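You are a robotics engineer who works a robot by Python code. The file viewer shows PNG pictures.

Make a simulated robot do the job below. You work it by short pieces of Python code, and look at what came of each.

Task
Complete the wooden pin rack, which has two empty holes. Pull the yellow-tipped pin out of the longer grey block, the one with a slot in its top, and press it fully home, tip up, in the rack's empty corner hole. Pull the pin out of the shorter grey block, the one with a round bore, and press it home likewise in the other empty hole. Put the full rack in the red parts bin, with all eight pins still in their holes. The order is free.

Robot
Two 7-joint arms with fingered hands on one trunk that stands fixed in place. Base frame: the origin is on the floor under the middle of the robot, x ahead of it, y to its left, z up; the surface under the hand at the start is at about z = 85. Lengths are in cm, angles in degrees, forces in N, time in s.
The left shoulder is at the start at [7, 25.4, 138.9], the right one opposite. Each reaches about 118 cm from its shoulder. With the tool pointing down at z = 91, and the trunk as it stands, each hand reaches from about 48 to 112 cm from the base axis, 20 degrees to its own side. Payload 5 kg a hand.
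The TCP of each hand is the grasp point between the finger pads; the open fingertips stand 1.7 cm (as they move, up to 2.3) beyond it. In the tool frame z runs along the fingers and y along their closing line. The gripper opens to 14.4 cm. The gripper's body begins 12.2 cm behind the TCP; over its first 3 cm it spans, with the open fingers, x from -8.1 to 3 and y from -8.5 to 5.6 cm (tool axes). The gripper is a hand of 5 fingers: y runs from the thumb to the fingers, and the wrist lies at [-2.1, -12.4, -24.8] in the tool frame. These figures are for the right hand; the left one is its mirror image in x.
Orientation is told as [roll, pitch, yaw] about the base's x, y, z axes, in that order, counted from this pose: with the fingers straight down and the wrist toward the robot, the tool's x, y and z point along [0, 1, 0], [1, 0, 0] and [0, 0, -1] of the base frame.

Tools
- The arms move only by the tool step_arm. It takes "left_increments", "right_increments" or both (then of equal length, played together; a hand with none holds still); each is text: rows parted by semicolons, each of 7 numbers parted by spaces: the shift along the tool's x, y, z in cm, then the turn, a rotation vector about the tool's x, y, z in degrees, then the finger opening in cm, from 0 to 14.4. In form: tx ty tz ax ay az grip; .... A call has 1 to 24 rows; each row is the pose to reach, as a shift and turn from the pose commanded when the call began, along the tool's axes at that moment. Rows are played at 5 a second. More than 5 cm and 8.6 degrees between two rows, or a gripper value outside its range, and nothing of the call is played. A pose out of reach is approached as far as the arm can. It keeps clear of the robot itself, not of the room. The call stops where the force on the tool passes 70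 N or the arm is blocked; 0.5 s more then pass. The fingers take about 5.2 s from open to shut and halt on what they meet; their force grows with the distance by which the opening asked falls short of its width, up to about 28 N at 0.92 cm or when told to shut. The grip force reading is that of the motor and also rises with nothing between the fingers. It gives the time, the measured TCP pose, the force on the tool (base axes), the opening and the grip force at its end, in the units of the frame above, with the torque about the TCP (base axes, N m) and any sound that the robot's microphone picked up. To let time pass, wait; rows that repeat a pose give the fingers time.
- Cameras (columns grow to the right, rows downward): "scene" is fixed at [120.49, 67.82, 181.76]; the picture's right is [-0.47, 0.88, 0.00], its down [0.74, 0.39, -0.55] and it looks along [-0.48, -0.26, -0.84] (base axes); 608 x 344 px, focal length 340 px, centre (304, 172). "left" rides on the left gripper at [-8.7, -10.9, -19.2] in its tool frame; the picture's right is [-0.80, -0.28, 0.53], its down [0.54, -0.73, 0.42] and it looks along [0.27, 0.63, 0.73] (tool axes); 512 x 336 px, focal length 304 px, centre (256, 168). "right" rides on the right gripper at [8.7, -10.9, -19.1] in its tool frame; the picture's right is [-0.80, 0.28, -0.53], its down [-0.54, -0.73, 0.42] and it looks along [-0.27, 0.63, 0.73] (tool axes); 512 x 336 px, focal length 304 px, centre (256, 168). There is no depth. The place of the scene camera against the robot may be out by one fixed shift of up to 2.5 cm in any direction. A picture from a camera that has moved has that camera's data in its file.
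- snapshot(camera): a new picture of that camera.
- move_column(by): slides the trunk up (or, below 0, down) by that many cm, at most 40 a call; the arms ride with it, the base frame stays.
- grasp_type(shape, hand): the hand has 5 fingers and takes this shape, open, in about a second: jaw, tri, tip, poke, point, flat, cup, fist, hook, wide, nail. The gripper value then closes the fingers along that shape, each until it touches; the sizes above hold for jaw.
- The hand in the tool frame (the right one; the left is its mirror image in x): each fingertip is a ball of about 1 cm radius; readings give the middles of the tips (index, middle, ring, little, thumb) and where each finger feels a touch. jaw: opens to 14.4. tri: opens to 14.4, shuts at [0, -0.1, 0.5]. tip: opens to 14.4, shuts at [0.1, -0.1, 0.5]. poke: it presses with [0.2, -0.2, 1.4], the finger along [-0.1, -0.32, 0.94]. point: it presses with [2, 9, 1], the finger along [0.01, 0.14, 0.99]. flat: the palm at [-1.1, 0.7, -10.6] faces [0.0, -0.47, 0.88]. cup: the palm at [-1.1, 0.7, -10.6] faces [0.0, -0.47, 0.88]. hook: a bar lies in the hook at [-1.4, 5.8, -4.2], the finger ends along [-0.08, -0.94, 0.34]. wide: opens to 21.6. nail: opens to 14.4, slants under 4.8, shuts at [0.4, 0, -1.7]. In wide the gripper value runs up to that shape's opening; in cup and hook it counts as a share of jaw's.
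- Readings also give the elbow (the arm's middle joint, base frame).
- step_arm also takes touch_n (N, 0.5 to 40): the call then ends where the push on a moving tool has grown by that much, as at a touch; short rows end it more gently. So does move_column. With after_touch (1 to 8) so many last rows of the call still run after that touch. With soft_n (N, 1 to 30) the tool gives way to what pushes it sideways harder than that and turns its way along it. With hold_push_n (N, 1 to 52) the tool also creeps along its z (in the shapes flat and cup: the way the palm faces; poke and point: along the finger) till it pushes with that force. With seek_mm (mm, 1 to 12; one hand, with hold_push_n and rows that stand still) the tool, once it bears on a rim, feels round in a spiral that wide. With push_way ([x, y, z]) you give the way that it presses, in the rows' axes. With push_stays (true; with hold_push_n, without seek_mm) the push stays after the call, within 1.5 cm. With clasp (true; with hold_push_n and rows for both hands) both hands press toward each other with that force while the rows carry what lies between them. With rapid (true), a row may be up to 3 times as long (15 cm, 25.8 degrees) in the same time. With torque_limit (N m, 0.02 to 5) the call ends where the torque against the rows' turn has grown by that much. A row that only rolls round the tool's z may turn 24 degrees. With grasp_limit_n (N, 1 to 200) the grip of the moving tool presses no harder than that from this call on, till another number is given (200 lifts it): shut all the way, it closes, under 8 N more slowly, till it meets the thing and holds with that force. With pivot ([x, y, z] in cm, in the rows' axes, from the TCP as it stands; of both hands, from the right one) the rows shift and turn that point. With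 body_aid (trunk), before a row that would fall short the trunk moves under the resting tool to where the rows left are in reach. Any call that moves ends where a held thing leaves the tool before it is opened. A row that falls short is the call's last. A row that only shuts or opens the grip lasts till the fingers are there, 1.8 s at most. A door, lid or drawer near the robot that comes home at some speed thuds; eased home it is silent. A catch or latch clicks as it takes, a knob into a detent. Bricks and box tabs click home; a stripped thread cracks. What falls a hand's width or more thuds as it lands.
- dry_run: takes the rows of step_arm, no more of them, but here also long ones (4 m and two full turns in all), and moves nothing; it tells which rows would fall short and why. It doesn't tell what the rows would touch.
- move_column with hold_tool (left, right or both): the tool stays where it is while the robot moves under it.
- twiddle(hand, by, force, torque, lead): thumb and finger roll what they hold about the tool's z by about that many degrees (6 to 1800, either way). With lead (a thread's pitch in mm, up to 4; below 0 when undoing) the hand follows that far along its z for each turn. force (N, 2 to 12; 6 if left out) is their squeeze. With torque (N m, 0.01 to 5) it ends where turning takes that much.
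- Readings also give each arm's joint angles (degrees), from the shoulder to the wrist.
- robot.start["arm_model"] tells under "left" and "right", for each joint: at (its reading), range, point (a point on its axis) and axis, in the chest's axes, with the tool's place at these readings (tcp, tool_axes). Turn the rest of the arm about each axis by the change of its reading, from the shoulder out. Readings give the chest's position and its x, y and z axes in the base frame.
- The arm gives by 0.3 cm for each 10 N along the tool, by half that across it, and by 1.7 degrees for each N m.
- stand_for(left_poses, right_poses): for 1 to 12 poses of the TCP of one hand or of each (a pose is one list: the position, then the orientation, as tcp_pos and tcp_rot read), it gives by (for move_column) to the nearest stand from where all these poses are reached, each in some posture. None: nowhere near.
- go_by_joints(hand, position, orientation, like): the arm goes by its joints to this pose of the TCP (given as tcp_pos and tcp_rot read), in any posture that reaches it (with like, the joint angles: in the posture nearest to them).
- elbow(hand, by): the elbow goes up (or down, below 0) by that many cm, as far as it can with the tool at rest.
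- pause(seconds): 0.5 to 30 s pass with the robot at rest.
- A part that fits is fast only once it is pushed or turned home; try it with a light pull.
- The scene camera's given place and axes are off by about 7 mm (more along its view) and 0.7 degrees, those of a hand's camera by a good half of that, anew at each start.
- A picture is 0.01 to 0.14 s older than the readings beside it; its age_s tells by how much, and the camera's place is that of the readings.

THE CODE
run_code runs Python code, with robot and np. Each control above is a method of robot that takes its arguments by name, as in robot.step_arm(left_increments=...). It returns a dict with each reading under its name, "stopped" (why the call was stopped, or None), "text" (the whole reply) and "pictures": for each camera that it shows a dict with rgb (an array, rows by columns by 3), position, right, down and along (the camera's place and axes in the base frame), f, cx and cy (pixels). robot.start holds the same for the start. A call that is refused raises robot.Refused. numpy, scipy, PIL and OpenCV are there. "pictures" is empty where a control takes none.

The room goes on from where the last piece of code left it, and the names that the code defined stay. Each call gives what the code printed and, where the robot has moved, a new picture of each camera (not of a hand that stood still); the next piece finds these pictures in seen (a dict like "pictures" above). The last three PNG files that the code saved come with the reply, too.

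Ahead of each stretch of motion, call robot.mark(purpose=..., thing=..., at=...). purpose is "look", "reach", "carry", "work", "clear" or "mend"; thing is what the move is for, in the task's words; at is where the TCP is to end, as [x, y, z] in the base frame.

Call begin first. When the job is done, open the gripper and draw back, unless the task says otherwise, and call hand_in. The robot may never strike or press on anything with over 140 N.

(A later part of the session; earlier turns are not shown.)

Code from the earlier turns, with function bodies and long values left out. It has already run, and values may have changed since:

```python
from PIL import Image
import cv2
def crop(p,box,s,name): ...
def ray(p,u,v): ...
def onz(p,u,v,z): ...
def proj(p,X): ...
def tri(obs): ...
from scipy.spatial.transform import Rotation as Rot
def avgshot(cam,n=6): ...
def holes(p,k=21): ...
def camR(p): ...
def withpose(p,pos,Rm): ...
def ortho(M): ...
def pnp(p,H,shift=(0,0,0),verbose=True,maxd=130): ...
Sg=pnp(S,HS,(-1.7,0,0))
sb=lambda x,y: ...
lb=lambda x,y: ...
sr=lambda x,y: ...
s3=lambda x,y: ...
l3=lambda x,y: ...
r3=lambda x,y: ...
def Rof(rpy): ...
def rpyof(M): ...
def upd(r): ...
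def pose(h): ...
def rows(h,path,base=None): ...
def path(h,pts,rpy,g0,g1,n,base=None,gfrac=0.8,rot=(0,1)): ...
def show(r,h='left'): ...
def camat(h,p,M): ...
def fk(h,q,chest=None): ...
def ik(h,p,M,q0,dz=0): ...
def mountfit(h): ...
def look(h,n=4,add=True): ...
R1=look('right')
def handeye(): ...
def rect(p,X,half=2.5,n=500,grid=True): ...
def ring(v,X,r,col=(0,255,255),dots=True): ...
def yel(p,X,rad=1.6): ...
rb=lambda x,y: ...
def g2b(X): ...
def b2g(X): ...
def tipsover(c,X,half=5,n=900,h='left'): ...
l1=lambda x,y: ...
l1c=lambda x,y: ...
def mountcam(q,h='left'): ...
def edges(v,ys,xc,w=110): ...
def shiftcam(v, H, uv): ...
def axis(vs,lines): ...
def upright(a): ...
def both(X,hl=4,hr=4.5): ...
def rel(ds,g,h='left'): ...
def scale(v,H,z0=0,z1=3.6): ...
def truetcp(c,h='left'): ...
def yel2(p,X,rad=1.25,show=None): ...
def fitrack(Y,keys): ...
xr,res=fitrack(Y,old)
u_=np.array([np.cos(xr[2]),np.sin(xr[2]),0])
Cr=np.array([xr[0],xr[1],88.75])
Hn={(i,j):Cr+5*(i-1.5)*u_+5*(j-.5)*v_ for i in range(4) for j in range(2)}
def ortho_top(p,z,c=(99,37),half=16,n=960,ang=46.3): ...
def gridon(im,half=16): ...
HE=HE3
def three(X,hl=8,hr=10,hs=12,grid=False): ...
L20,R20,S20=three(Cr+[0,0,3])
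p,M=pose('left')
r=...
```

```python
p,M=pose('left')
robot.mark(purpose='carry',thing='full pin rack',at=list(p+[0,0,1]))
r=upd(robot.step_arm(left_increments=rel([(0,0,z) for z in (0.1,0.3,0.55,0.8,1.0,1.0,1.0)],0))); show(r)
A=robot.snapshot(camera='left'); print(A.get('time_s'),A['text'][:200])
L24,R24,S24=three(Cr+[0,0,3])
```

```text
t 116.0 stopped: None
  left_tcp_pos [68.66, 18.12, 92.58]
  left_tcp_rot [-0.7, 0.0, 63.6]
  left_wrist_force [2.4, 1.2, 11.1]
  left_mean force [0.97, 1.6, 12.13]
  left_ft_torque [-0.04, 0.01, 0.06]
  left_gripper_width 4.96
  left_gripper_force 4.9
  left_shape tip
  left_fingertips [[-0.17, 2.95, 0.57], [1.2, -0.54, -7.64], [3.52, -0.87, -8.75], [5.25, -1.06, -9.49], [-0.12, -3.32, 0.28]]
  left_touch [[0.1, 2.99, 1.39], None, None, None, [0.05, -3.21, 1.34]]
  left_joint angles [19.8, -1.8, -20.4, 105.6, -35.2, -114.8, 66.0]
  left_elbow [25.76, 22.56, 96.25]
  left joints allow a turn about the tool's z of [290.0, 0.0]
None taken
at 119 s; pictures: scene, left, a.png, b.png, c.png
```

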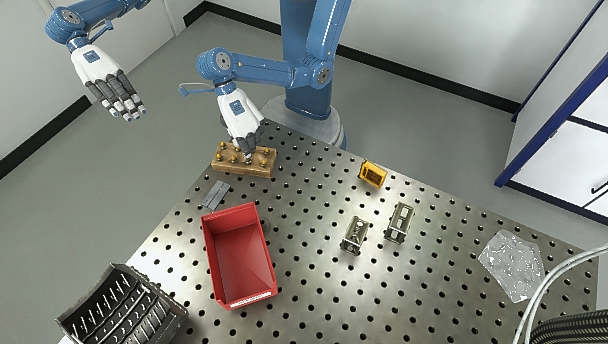

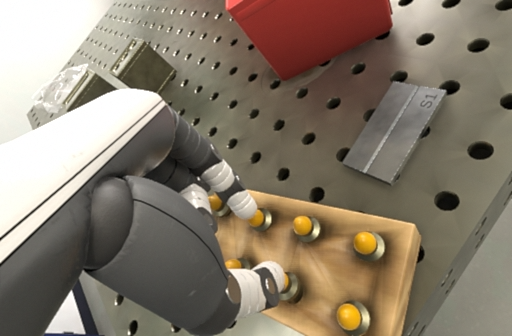

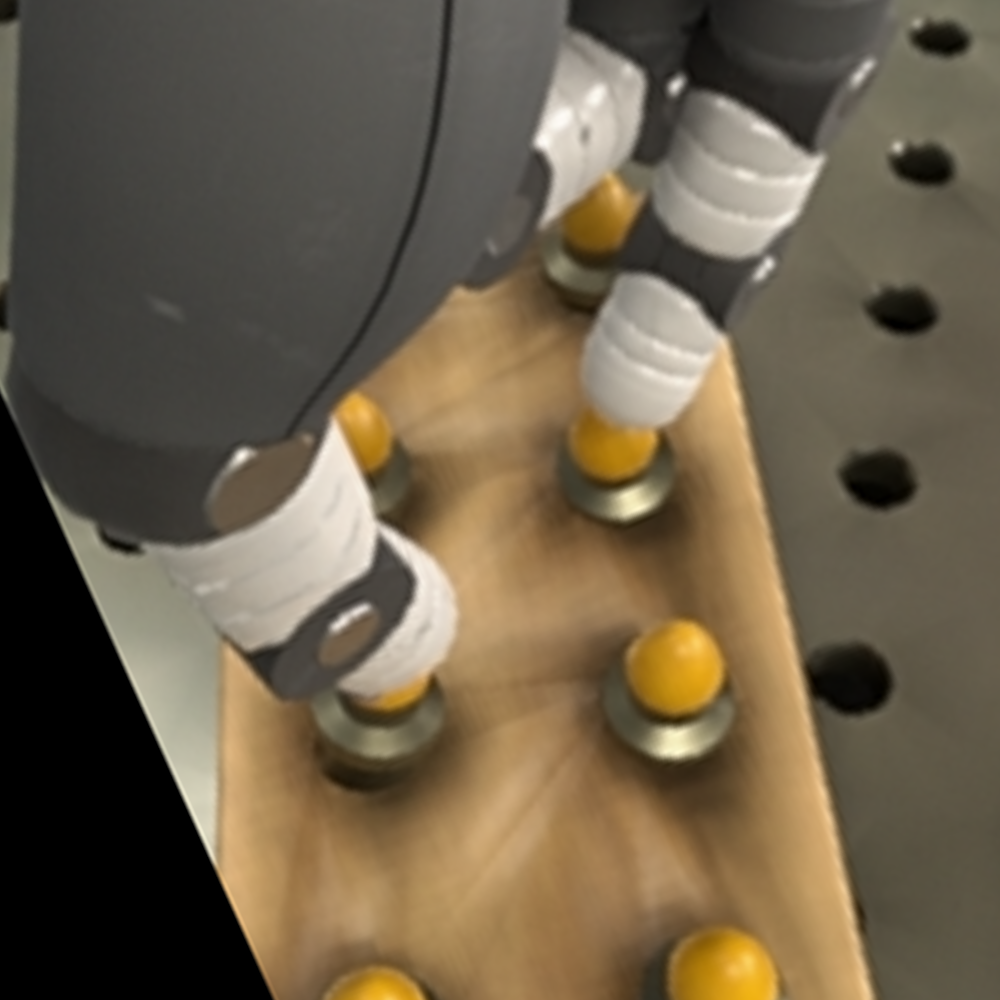

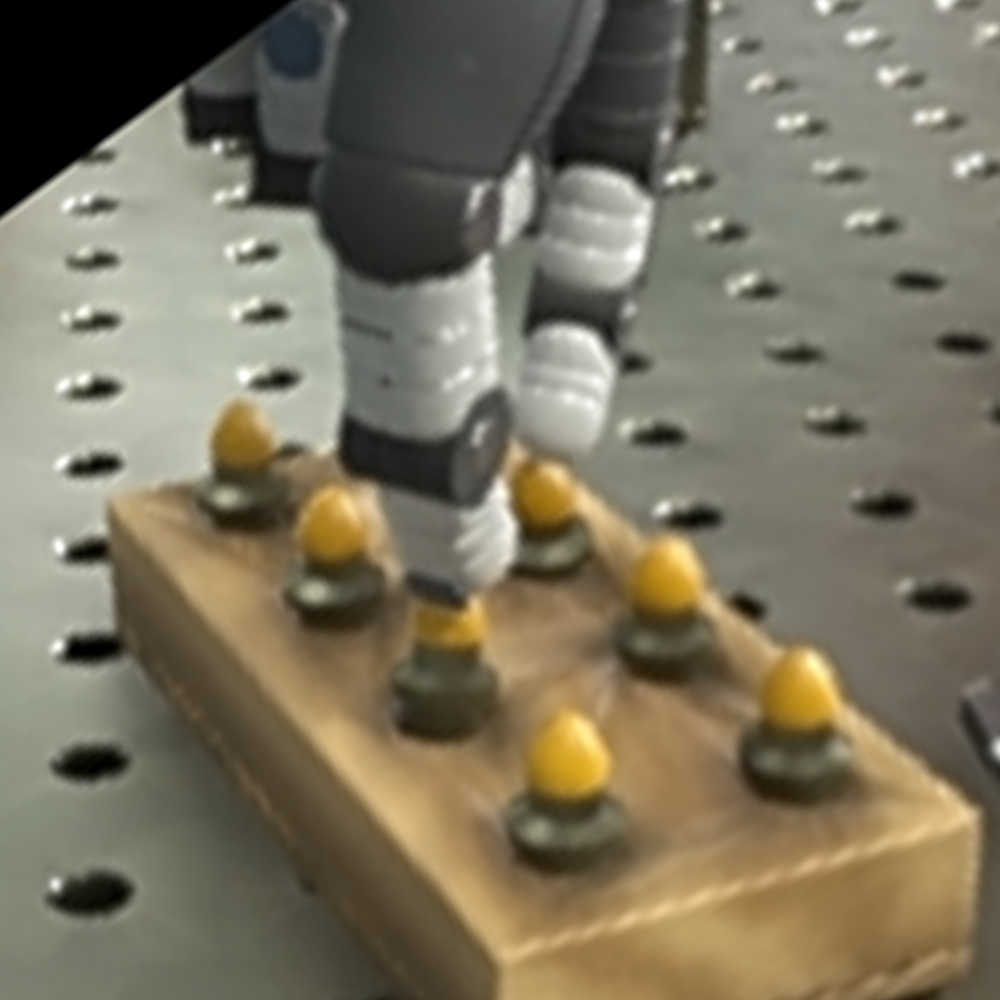

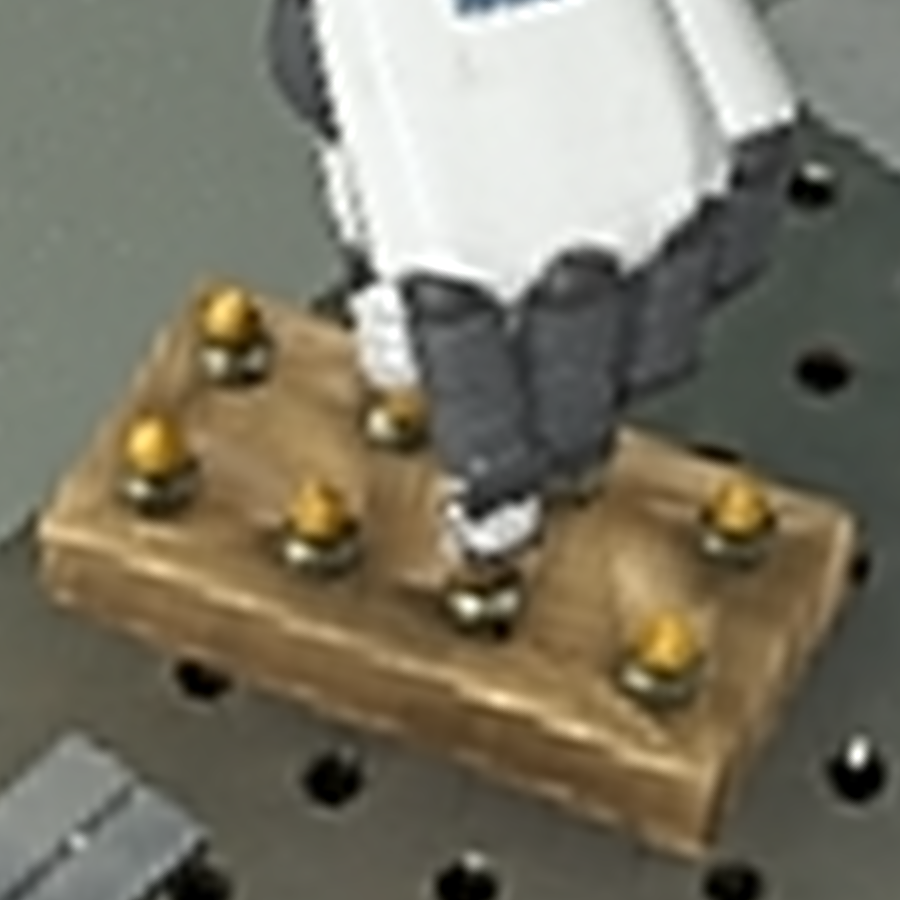

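```python
yawE=np.degrees(xr[2])-180+HE[3]; Cb=g2b(Cr); print(yawE,Cb)
seq=[[68.5,18,97,0,0,55],[67.5,17.6,97,0,0,0],[67,17.5,96,0,0,yawE],[67,17.5,86,0,0,yawE],[67,17.5,100,0,0,yawE],[83,27,103,0,0,-10],[99.5,36.5,102,0,-6,46.3],[99.5,36.5,88,0,-12,46.3]]
print(robot.dry_run(left_increments=rows('left',[(a[:3],Rof(a[3:]),5) for a in seq]))['text'])
for a in seq:
    q,e,pts=ik('left',np.array(a[:3]),Rof(a[3:]),np.array([25,25,-30,110,20,-85,20.]),0); print(a,q.round(0),round(e,2),pts[3],pts[5])
```

```text
-71.08573396371473 [68.38 18.03 88.6 ]
every row is in reach
left fingertips at the last pose, as now bent (base frame): [[101.4, 38.7, 87.3], [97.0, 35.9, 94.2], [94.8, 37.1, 95.2], [93.5, 37.9, 96.1], [97.1, 34.2, 86.2]]
[68.5, 18, 97, 0, 0, 55] [  21.   -1.  -19.  110.  -32. -115.   56.] 0.0 [27.06 22.88 96.79] [ 59.63   9.04 121.82]
[67.5, 17.6, 97, 0, 0, 0] [ 21.  24. -25. 120.  14. -94.  33.] 0.0 [25.41 42.45 99.85] [ 55.07  19.73 121.82]
[67, 17.5, 96, 0, 0, np.float64(-71.08573396371473)] [ 27.  30. -21. 104.  64. -88. -37.] 0.0 [ 28.79  46.93 104.1 ] [ 64.99  29.95 120.82]
[67, 17.5, 86, 0, 0, np.float64(-71.08573396371473)] [ 22.  29. -24.  97.  62. -79. -45.] 0.0 [ 25.8   46.23 101.99] [ 64.99  29.95 110.82]
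[67, 17.5, 100, 0, 0, np.float64(-71.08573396371473)] [ 30.  30. -20. 106.  66. -91. -35.] 0.0 [ 30.33  46.92 105.1 ] [ 64.99  29.95 124.82]
[83, 27, 103, 0, 0, -10] [ 38.  28. -21.  96.  32. -85.  13.] 0.0 [ 35.27  45.41 108.01] [ 71.13  31.25 127.82]
[99.5, 36.5, 102, 0, -6, 46.3] [ 55.  16. -27.  59.  -4. -84.  57.] 0.0 [ 46.21  35.85 116.01] [ 87.63  27.16 125.38]
[99.5, 36.5, 88, 0, -12, 46.3] [ 49.  14. -32.  51. -12. -69.  68.] 0.0 [ 43.56  34.14 111.37] [ 85.99  25.45 109.69]
at 122 s; pictures: scene
```

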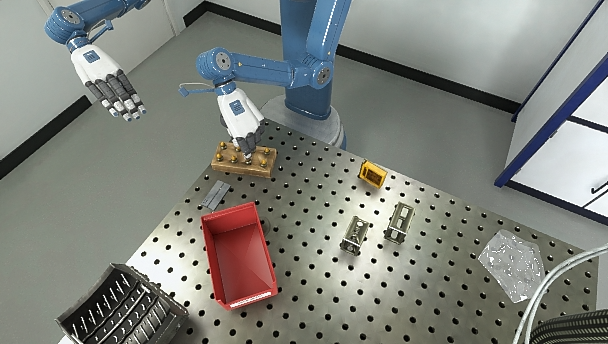

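```python
p,M=pose('left'); ME=Rof([0,0,yawE]); tE=Cb-0.8*ME[:,0]
robot.mark(purpose='mend',thing='grip the full pin rack by its ends',at=[tE[0],tE[1],96])
n=24; w=np.minimum(np.minimum(np.arange(n-3)+1,np.arange(n-3)[::-1]+1),4).astype(float); s=np.r_[0,0,0,np.cumsum(w)/w.sum()]
zs=np.r_[p[2]+0.9,p[2]+1.8,p[2]+2.7,p[2]+3.4,np.full(20,96.4)]
rv=Rot.from_matrix(M.T@ME).as_rotvec()
lp=[(np.r_[p[:2]+(tE[:2]-p[:2])*si,z],M@Rot.from_rotvec(rv*si).as_matrix(),min(14.4,5.5+0.55*i)) for i,(si,z) in enumerate(zip(s,zs))]
r=upd(robot.step_arm(left_increments=rows('left',lp))); print(r['stopped'],r['left_tcp_pos'],r['left_tcp_rot'])
if r['stopped'] is None:
    r=upd(robot.grasp_type(shape='wide',hand='left')); show(r)
L25,R25,S25=three(Cr+[0,0,6],14,14,20)
```

```text
None [67.5, 17.64, 95.74] [-0.7, 0.1, -70.7]
t 128.5 stopped: None
  left_tcp_pos [67.52, 17.76, 95.82]
  left_tcp_rot [-0.6, 0.1, -70.9]
  left_wrist_force [0.5, -0.7, -0.3]
  left_ft_torque [0.01, -0.03, -0.02]
  left_gripper_width 21.48
  left_gripper_force 0.1
  left_shape wide
  left_fingertips [[-0.97, 11.71, -2.4], [1.46, 11.51, -2.3], [4.04, 11.32, -2.45], [6.83, 10.08, -4.4], [0.07, -11.94, -2.18]]
  left_joint angles [27.9, 30.0, -22.0, 104.1, 64.7, -87.5, -36.4]
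  left_elbow [29.28, 47.71, 103.97]
at 129 s; pictures: scene, left, a.png, b.png, c.png
```

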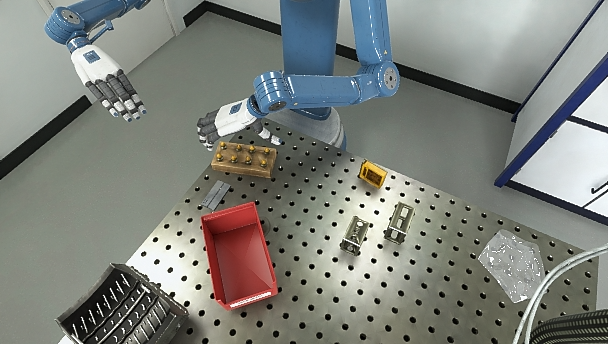

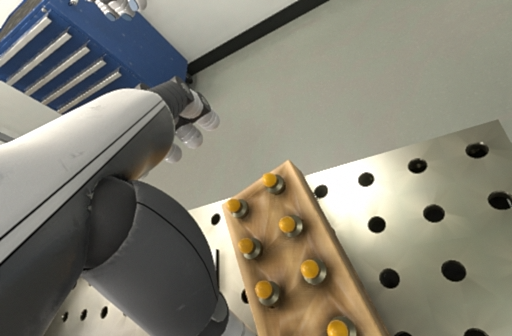

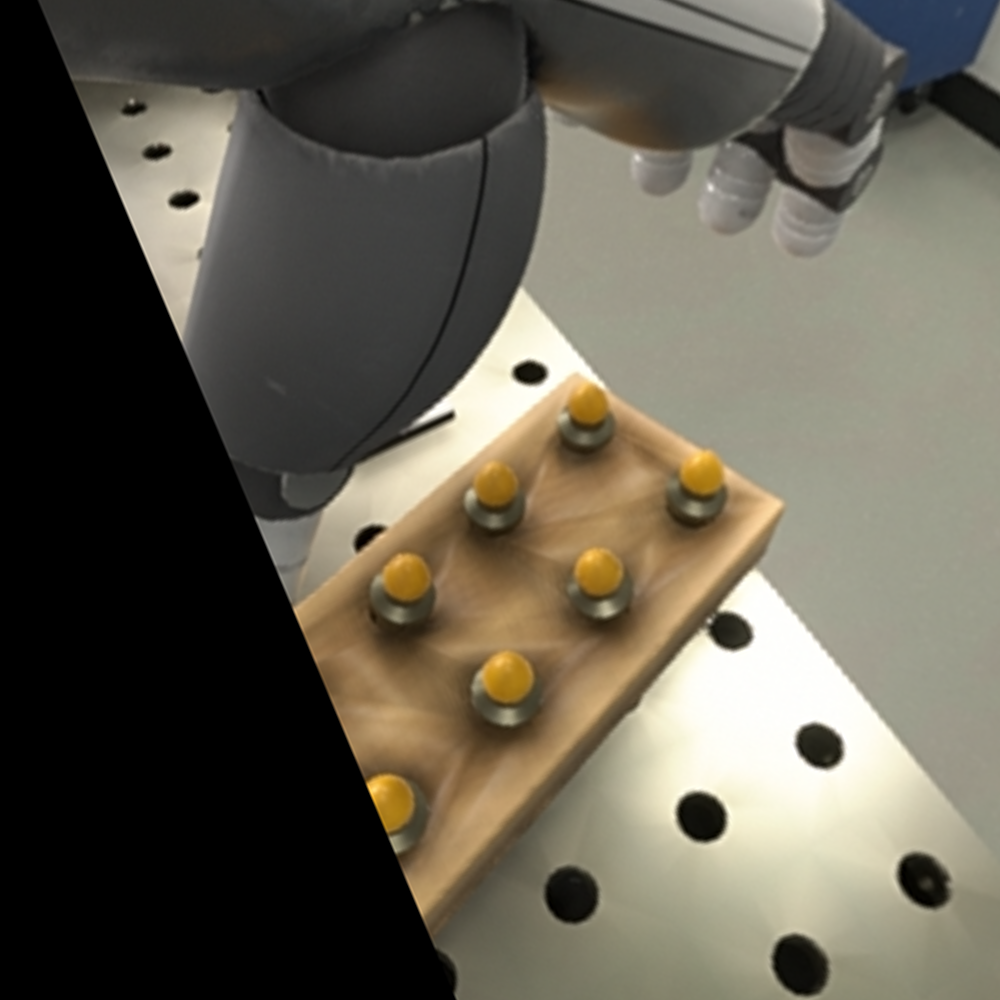

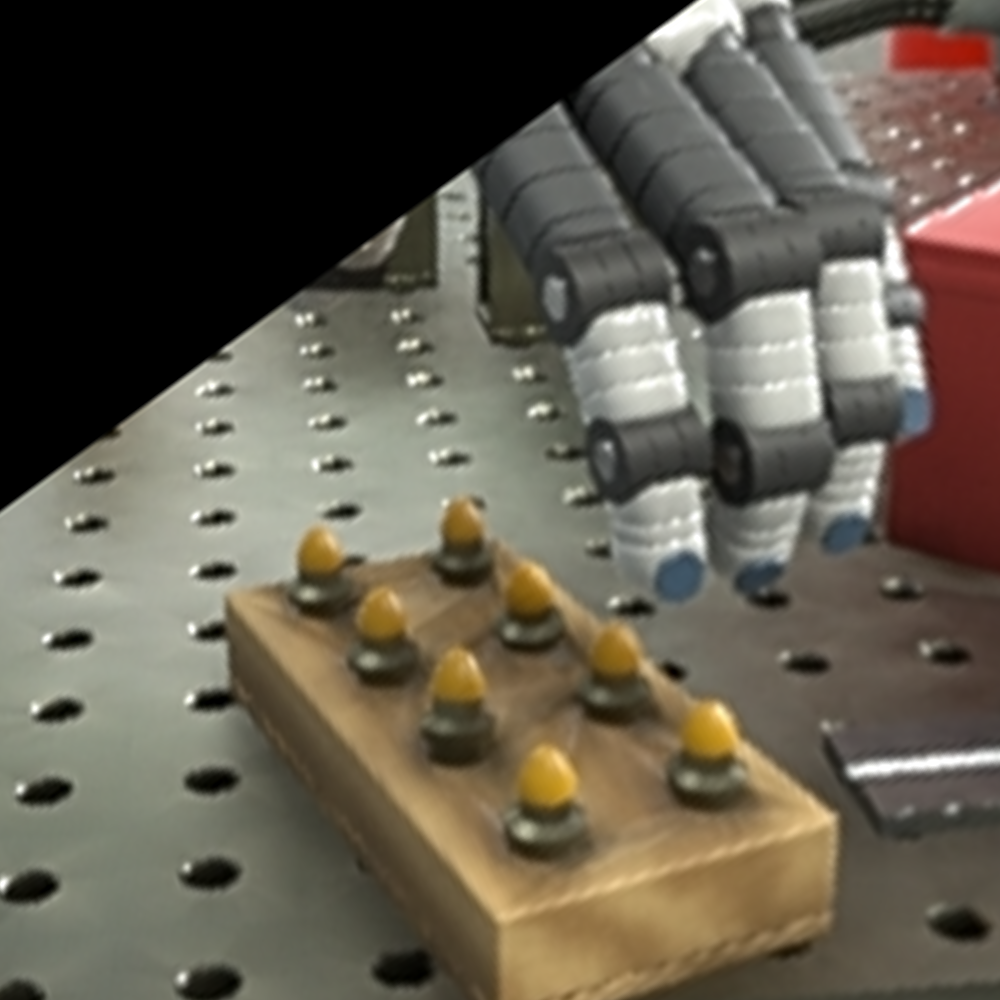

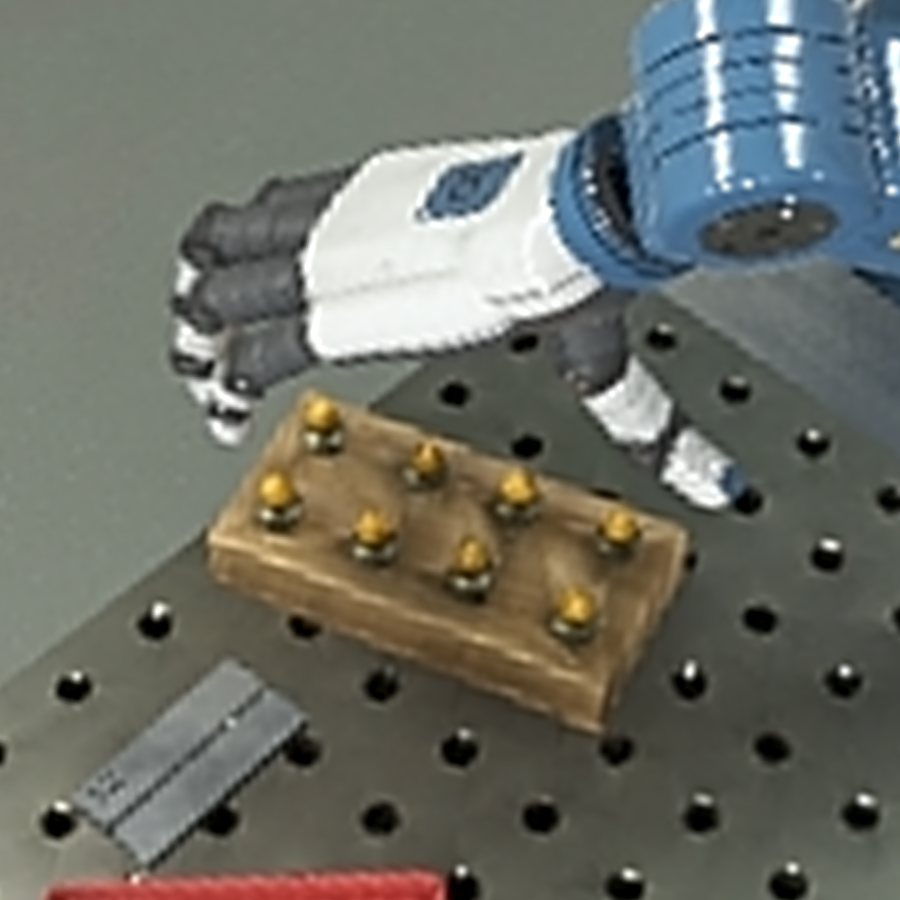

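```python
S26=withpose(avgshot('scene',8),Sg['position'],camR(Sg)); R26=withpose(avgshot('right',5),R1['position'],camR(R1)); L26=look('left',add=False)
def toolplane(c,x=0,half=16,n=960,zc=-6):
    p,M=pose('left'); s=(np.arange(n)+.5)/n*2*half-half; A,B=np.meshgrid(s,s)
    W=p+x*M[:,0]+A[...,None]*M[:,1]+(B[...,None]+zc)*M[:,2]
    U=proj(c,b2g(W.reshape(-1,3)).reshape(n,n,3)).astype(np.float32)-.5
    im=np.clip(cv2.remap(np.asarray(c['rgb'],np.float32),U[...,0],U[...,1],cv2.INTER_CUBIC),0,255).astype(np.uint8)
    for i in range(-half,half+1):
        for j in range(-half,half+1):
            cv2.circle(im,(int(n/2+i*n/2/half),int(n/2+j*n/2/half)),2 if i%5==0 and (j+zc)%5==0 else 0,(255,0,0),-1)
    return im
Image.fromarray(toolplane(S26)).save('a.png')
ims=[]
for c in (R26,L26):
  for k in ((0,0),(1,0),(2,1),(1,1)):
    v=rect(c,Hn[k]+[0,0,1.3],2.0,440); v['rgb']=(255*(v['rgb']/255.)**0.7).astype(np.uint8); ring(v,Hn[k],0.8); ring(v,Hn[k]+[0,0,0.7],1.07,(255,0,255)); scale(v,Hn[k]); ims.append(v['rgb'])
Image.fromarray(np.vstack([np.hstack(ims[:4]),np.hstack(ims[4:])])).save('b.png')
```

```text
n 12 rms 0.259 med 0.119 dpos [1.01 0.15 0.12] drot [0.33 0.12 0.02]
at 129 s; pictures: a.png, b.png
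```

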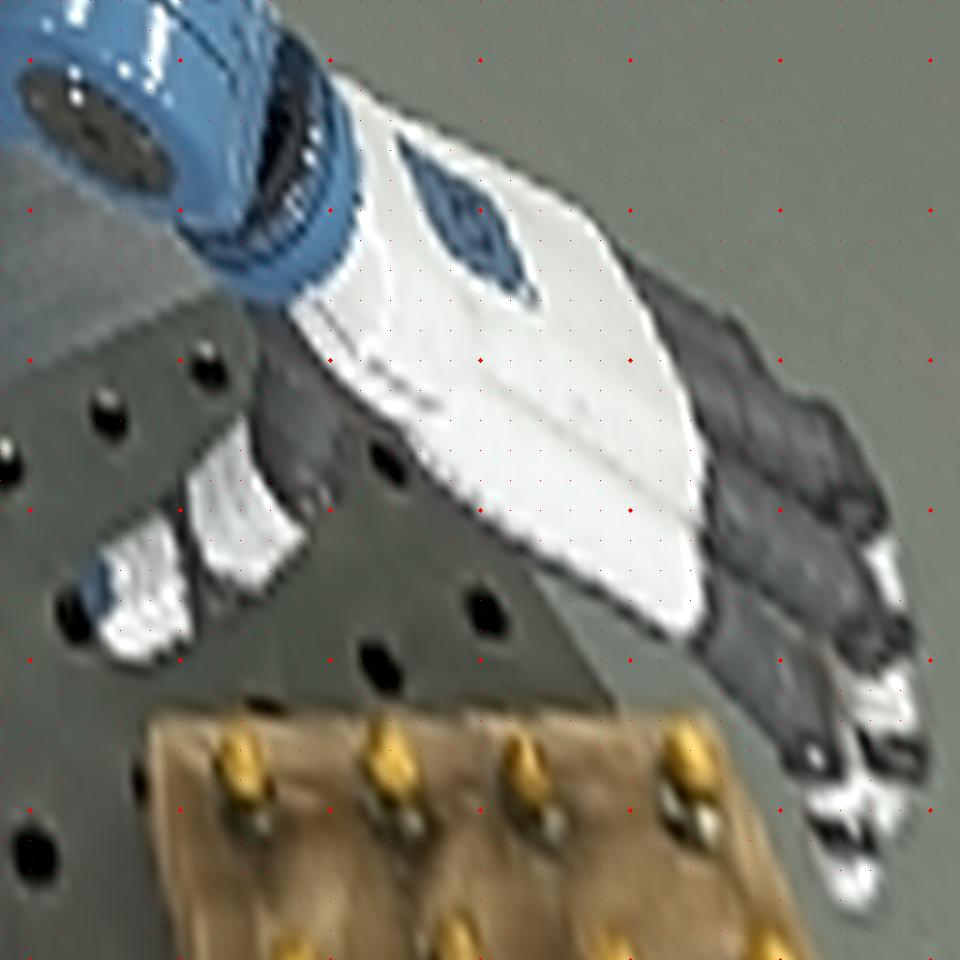

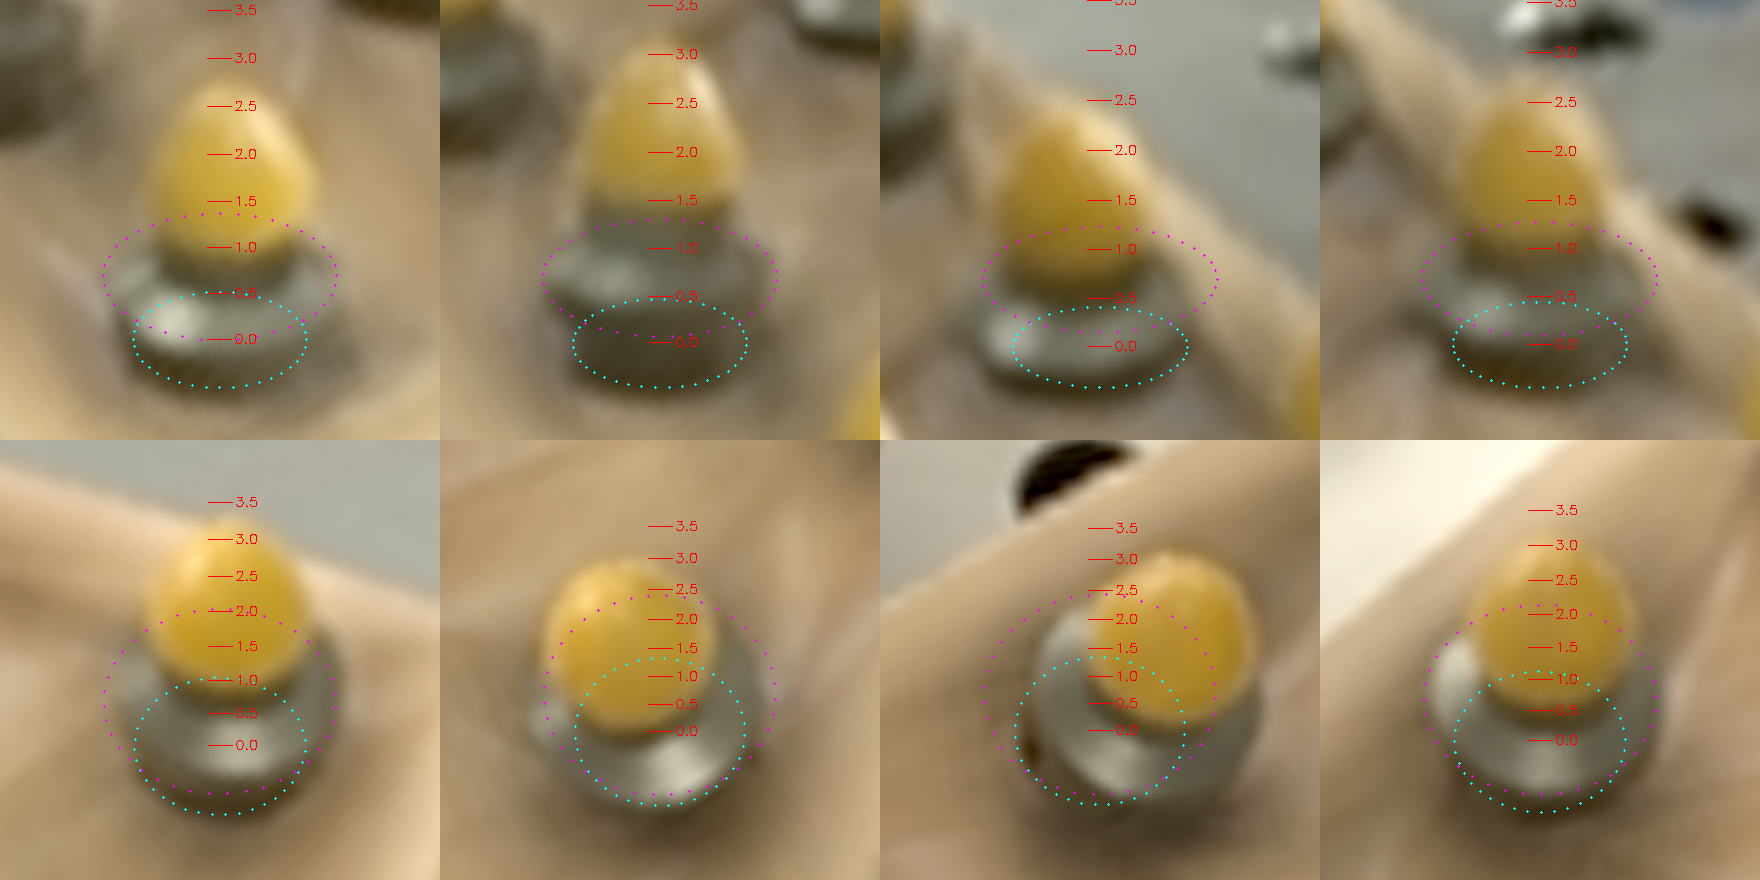

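```python
p,M=pose('left')
robot.mark(purpose='reach',thing='full pin rack',at=[p[0],p[1],92])
r=upd(robot.step_arm(left_increments=rel([(0,0,-z) for z in (0.5,1.5,2.7,3.5,3.8)],[21,20.4,19.8,19.3,19.3]))); show(r)
S27=withpose(avgshot('scene',8),Sg['position'],camR(Sg)); R27=withpose(avgshot('right',3),R1['position'],camR(R1))
Image.fromarray(toolplane(S27)).save('a.png')
Image.fromarray(rect(S27,b2g(pose('left')[0]+M@[0,-8,-4]),8,800)['rgb']).save('b.png')
# joints of the fingertip shape at 9.8 cm, from the earlier pictures
X=Cr+[0,0,3]; vl=rect(L20,X,8,1000); vr=rect(R20,X,10,1000)
for nme,a,b in (('index DIP',(803,298),(642,372)),('index PIP',(870,140),(668,225)),('thumb IP',(245,790),(440,585)),('thumb MCP',(230,590),(480,330))):
    Y_,res=tri([(vl,*a),(vr,*b)]); print(nme,L20['M'].T@(g2b(Y_)-L20['tcp']),res)
```

```text
t 130.0 stopped: None
  left_tcp_pos [67.42, 17.71, 92.04]
  left_tcp_rot [-0.6, 0.1, -70.8]
  left_wrist_force [-1.2, -0.7, 0.1]
  left_ft_torque [0.01, 0.02, -0.01]
  left_gripper_width 19.51
  left_gripper_force 0.1
  left_shape wide
  left_fingertips [[-0.89, 10.53, -1.32], [1.59, 10.71, -1.15], [3.91, 10.69, -1.73], [6.17, 10.33, -4.51], [0.08, -10.73, -1.3]]
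  left_joint angles [25.5, 29.4, -22.3, 102.1, 63.1, -84.9, -39.1]
  left_elbow [27.93, 47.36, 103.04]
  left joints allow a turn about the tool's z of [160.0, -140.0]
index DIP [-0.86  7.03 -1.04] [array([-5.6, -3.8]), array([5.2, 1.8])]
index PIP [-1.15  7.64 -4.31] [array([-4.3, -3.2]), array([3.7, 1.5])]
thumb IP [-1.09 -6.62 -2.59] [array([-6.2, -5.3]), array([5.3, 2.6])]
thumb MCP [-1.76 -6.48 -7.49] [array([-4.2, -4.1]), array([2.9, 1.9])]
at 130 s; pictures: scene, left, a.png, b.png
```

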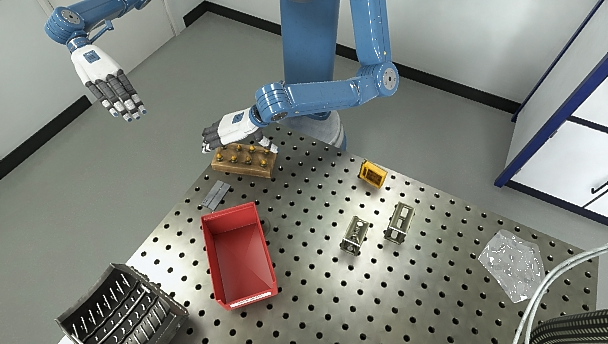

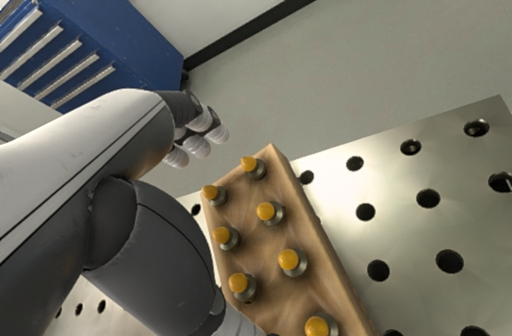

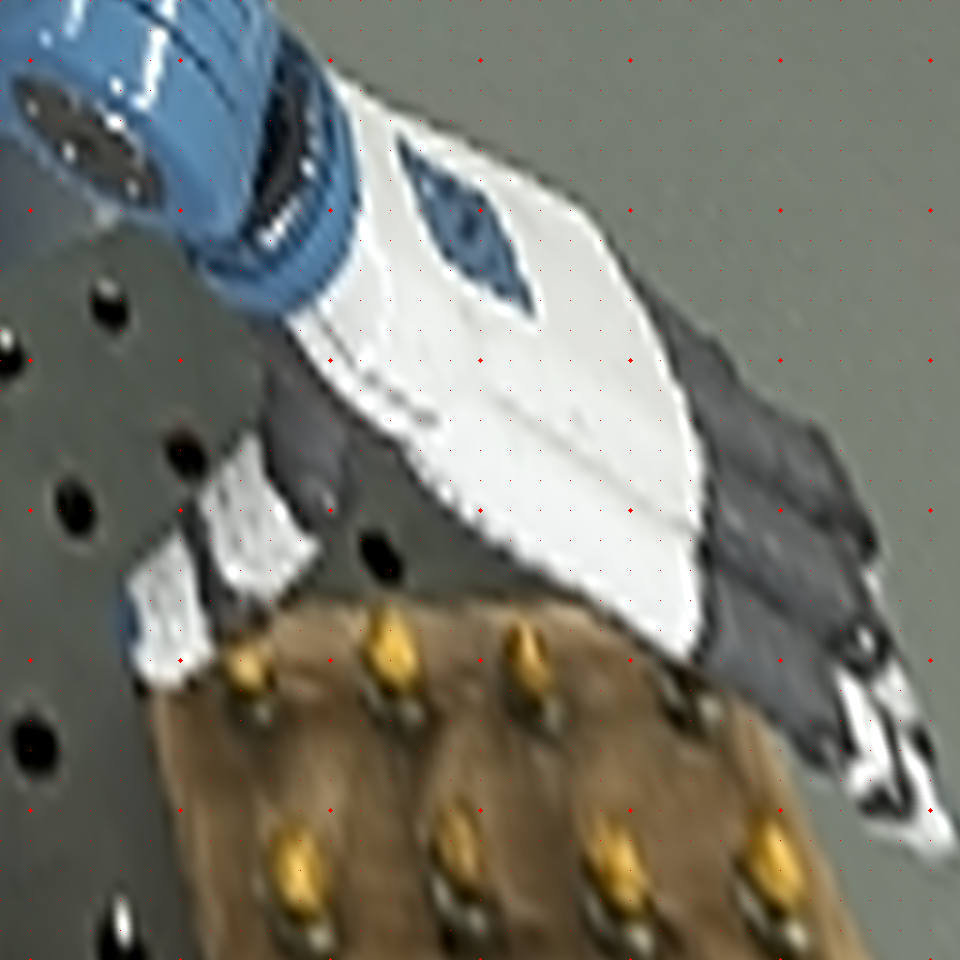

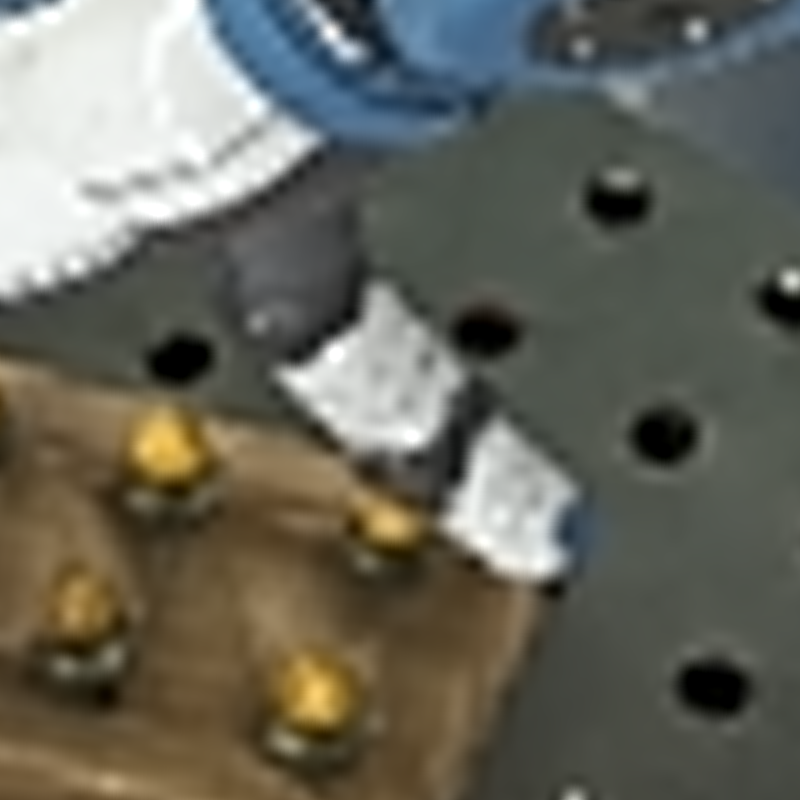

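```python
hw=6.2
def slide(th0,mu,hc=2.85):
    # rack on the floor and on the front wall's edge; where it comes to rest
    th=np.radians(th0); w=0; k2=(400+14)/12+1; dt=2e-4; vmax=0
    def C(t): return np.array([-hw/np.tan(t)+10*np.cos(t)-hc*np.sin(t),10*np.sin(t)+hc*np.cos(t)])
    for i in range(20000):
        e=1e-4; d1=(C(th+e)-C(th-e))/2/e; d2=(C(th+e)-2*C(th)+C(th-e))/e/e; c=C(th)
        f1=np.array([mu,1]); r1=np.array([-hw/np.tan(th),0])-c
        f2=np.array([-np.sin(th)+mu*np.cos(th),np.cos(th)+mu*np.sin(th)]); r2=-c
        cr=lambda a,b:a[0]*b[1]-a[1]*b[0]
        A=np.array([[f1[0],f2[0],-d1[0]],[f1[1],f2[1],-d1[1]],[cr(r1,f1),cr(r2,f2),-k2]])
        N1,N2,al=np.linalg.solve(A,[d2[0]*w*w,d2[1]*w*w+981,0])
        w+=al*dt; th+=w*dt; vmax=max(vmax,abs(w)*np.linalg.norm(d1))
        if w>=0: return round(np.degrees(th),1),round(vmax)
        if hw/np.sin(th)>20: return 'off',round(vmax)
for mu in (0.2,0.25,0.3,0.35,0.4): print(mu,[(t,*map(str,slide(t,mu))) for t in (28,31,34,38)])
# arm postures along the plan
ang=46.35; b_=np.array([np.cos(np.radians(ang)),np.sin(np.radians(ang)),0]); l_=np.array([b_[1],-b_[0],0]); Z=np.array([0,0,1.])
B0=g2b([99,37,85.3])
def rackframe(yaw_b,th):
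    b=np.array([np.cos(np.radians(yaw_b)),np.sin(np.radians(yaw_b)),0]); t=np.radians(th)
    a=b*np.cos(t)+Z*np.sin(t); n=-b*np.sin(t)+Z*np.cos(t); return np.stack([a,np.cross(a,n),-n],1)   # side grip: x along, y to the right, z down
def side(foot,yaw_b,th,a=17.5,h=3.25):
    M=rackframe(yaw_b,th); return foot+a*M[:,0]-h*M[:,2],M
foot0=g2b(Cr-10*u_-[0,0,3.75]); yb0=np.degrees(xr[2])+HE[3]
key=[(foot0,yb0,0),(foot0+[-2,7,0],90,25),(np.array([68,22,85.]),60,55),(np.array([68,25,85.]),ang,80),(np.array([72,27,100.]),ang,80),(B0+[0,0,14.5]+1.5*b_,ang,80),(B0+1.5*b_,ang,80),(B0+1.5*b_,ang,55),(B0+1.5*b_,ang,33)]
for dz in (0,-10,-20):
    q=np.array([20,20,-30,110,0,-98,45.])
    for f,y,t in key:
        p,M=side(f,y,t); q,e,pts=ik('left',p,M,q,dz); print(dz,t,p,q.round(0),round(e,2),'elbow',pts[3].round(0),'wrist',pts[5].round(0))
```

```text
0.2 [(28, 'off', '21'), (31, 'off', '29'), (34, 'off', '37'), (38, 'off', '47')]
0.25 [(28, '21.2', '12'), (31, '19.1', '21'), (34, 'off', '29'), (38, 'off', '39')]
0.3 [(28, '25.9', '3'), (31, '23.4', '13'), (34, '21.3', '21'), (38, '19.0', '31')]
0.35 [(28, '28.0', '0'), (31, '27.8', '5'), (34, '25.3', '14'), (38, '22.6', '24')]
0.4 [(28, '28.0', '0'), (31, '31.0', '0'), (34, '29.4', '7'), (38, '26.3', '18')]
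0 0 [65.95 25.12 88.1 ] [ 12.  26. -23. 117.   3. -90.  47.] 0.0 elbow [19. 44. 98.] wrist [ 54.  23. 113.]
0 25 [69.62 30.05 95.2 ] [ 25.  32. -33. 115.   2. -97.  25.] 0.0 elbow [ 27.  48. 103.] wrist [ 57.  21. 119.]
0 55 [ 71.69  28.39 101.2 ] [ 30.  40. -49. 122. -10. -86.   3.] 0.0 elbow [ 28.  53. 108.] wrist [ 51.  18. 117.]
0 80 [ 67.89  24.88 102.8 ] [ 26.  44. -62. 127. -38. -78.  -1.] 0.0 elbow [ 24.  55. 108.] wrist [ 42.  16. 109.]
0 80 [ 71.89  26.88 117.8 ] [ 38.  46. -55. 133. -19. -83. -12.] 0.0 elbow [ 30.  57. 113.] wrist [ 46.  18. 124.]
0 80 [ 99.34  37.98 117.45] [ 53.  40. -52.  90.  -8. -50. -14.] 0.0 elbow [ 38.  53. 118.] wrist [ 74.  29. 124.]
0 80 [ 99.34  37.98 102.95] [ 43.  36. -52.  81. -25. -42.  -2.] 0.0 elbow [ 36.  50. 112.] wrist [ 74.  29. 109.]
0 55 [104.54  43.43 101.35] [ 56.  37. -55.  66.  22. -36. -22.] 0.0 elbow [ 41.  51. 119.] wrist [ 82.  38. 117.]
0 33 [108.36  47.43  97.41] [ 67.  22. -37.  26.  58. -41. -68.] 0.01 elbow [ 49.  41. 124.] wrist [ 91.  48. 119.]
-10 0 [65.95 25.12 88.1 ] [  18.   25.  -20.  123.    7. -102.   44.] 0.0 elbow [24. 44. 89.] wrist [ 54.  23. 113.]
-10 25 [69.62 30.05 95.2 ] [  33.   32.  -31.  120.    8. -107.   22.] 0.0 elbow [31. 48. 96.] wrist [ 57.  21. 119.]
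-10 55 [ 71.69  28.39 101.2 ] [ 38.  40. -46. 127.  -1. -95.  -1.] 0.0 elbow [ 32.  53. 101.] wrist [ 51.  18. 117.]
-10 80 [ 67.89  24.88 102.8 ] [ 34.  46. -61. 135. -27. -86.  -8.] 0.0 elbow [ 28.  56. 101.] wrist [ 42.  16. 109.]
-10 80 [ 71.89  26.88 117.8 ] [ 49.  45. -51. 136.  -7. -90. -18.] 0.0 elbow [ 35.  56. 108.] wrist [ 46.  18. 124.]
-10 80 [ 99.34  37.98 117.45] [ 59.  41. -50.  93.   1. -55. -23.] 0.0 elbow [ 40.  53. 112.] wrist [ 74.  29. 124.]
-10 80 [ 99.34  37.98 102.95] [ 48.  38. -50.  88. -13. -47. -13.] 0.0 elbow [ 37.  52. 105.] wrist [ 74.  29. 109.]
-10 55 [104.54  43.43 101.35] [ 59.  37. -47.  71.  27. -46. -31.] 0.0 elbow [ 42.  51. 111.] wrist [ 82.  38. 117.]
-10 33 [108.36  47.43  97.41] [ 69.  26. -37.  36.  53. -50. -60.] 0.0 elbow [ 48.  44. 116.] wrist [ 91.  48. 119.]
-20 0 [65.95 25.12 88.1 ] [  28.   24.  -18.  127.   11. -115.   41.] 0.0 elbow [30. 43. 82.] wrist [ 54.  23. 113.]
-20 25 [69.62 30.05 95.2 ] [  47.   38.  -37.  121.   20. -115.   27.] 0.0 elbow [37. 52. 95.] wrist [ 57.  21. 119.]
-20 55 [ 71.69  28.39 101.2 ] [  54.   44.  -51.  130.   12. -102.    1.] 0.0 elbow [ 37.  55. 100.] wrist [ 51.  18. 117.]
-20 80 [ 67.89  24.88 102.8 ] [ 52.  48. -66. 140. -13. -95.  -8.] 0.0 elbow [ 35.  58. 100.] wrist [ 42.  16. 109.]
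-20 80 [ 71.89  26.88 117.8 ] [ 66.  47. -55. 136.   7. -96. -17.] 0.0 elbow [ 39.  57. 107.] wrist [ 46.  18. 124.]
-20 80 [ 99.34  37.98 117.45] [ 70.  43. -55.  93.  10. -59. -25.] 0.0 elbow [ 42.  54. 109.] wrist [ 74.  29. 124.]
-20 80 [ 99.34  37.98 102.95] [ 59.  43. -56.  92.  -3. -53. -15.] 0.0 elbow [ 39.  54. 102.] wrist [ 74.  29. 109.]
-20 55 [104.54  43.43 101.35] [ 67.  39. -51.  73.  33. -52. -32.] 0.0 elbow [ 43.  52. 106.] wrist [ 82.  38. 117.]
-20 33 [108.36  47.43  97.41] [ 76.  28. -41.  39.  55. -57. -56.] 0.0 elbow [ 49.  45. 111.] wrist [ 91.  48. 119.]
at 130 s; pictures: none, as the robot has not moved
```

```python
# rack pose again, from the upright pins in the scene picture
def scene_pins(S_,guess):
    out={}
    for k,X in guess.items():
        _,u,v=yel2(S_,X,1.3); out[k]=onz(S_,u,v,X[2])
    return out
Y=scene_pins(S26,{k:Hn[k]+[0,0,1.8] for k in [(2,0),(3,0),(0,1),(1,1),(3,1)]})
xr2,res=fitrack(Y,list(Y)); print(xr2[:2],np.degrees(xr2[2]),res)
GA,GH=17.3,3.25
lean=Rot.from_rotvec([-2.8,0,0],degrees=True).as_matrix()      # thumb a little lower than the fingers
pG,MG=side(foot0,yb0,0,GA,GH); MG=MG@lean; print(pG,rpyof(MG),MG[:,1])
robot.mark(purpose='reach',thing='full pin rack',at=list(pG))
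p,M=pose('left')
lp=path('left',[p+[0,0,4],(pG[0],pG[1],96.5),(pG[0],pG[1],95)],rpyof(MG),19.3,14.4,19,gfrac=1)
r=upd(robot.step_arm(left_increments=rows('left',lp))); print(r['stopped'])
r=upd(robot.grasp_type(shape='tri',hand='left')); show(r)
L28=mountcam(avgshot('left',3))
def box(c,foot,Rk,col=(0,255,255)):
    # Rk columns: along, right, down
    for a_ in (0,20):
        for y_ in (-5,5):
            for h_ in (0,3.75):
                u=proj(c,foot+Rk@[a_,y_,-h_]); cv2.circle(c['rgb'],(int(u[0]),int(u[1])),3,col,1)
    for a_ in (2.5,7.5,12.5,17.5):
        for y_ in (-2.5,2.5):
            u=proj(c,foot+Rk@[a_,y_,-5.55]); cv2.circle(c['rgb'],(int(u[0]),int(u[1])),2,(0,0,255),-1)
    return c
v=box(rect(L28,Cr,14,1000),b2g(foot0),rackframe(yb0,0)); Image.fromarray(v['rgb']).save('a.png')
```

```text
[69.   18.09] 109.01606549422647 [ 0.43  0.05  0.18 -0.12  0.05 -0.17 -0.25 -0.3  -0.41  0.54]
[66.01 24.93 88.1 ] [ 0.   -2.8  18.91] [0.94 0.32 0.05]
None
t 135.2 stopped: None
  left_tcp_pos [66.09, 24.8, 94.9]
  left_tcp_rot [0.4, -2.9, 18.6]
  left_wrist_force [-0.2, 1.1, -0.2]
  left_ft_torque [0.02, 0.0, 0.06]
  left_gripper_width 13.69
  left_gripper_force 0.2
  left_shape tri
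  left_fingertips [[-1.25, 8.07, 0.55], [1.17, 8.17, 0.52], [3.59, -1.02, -7.33], [5.23, -1.28, -8.04], [-0.02, -8.31, 0.29]]
  left_joint angles [11.7, 17.2, -15.6, 123.3, -3.7, -97.0, 35.5]
  left_elbow [19.23, 38.12, 95.53]
at 137 s; pictures: scene, left, a.png
```

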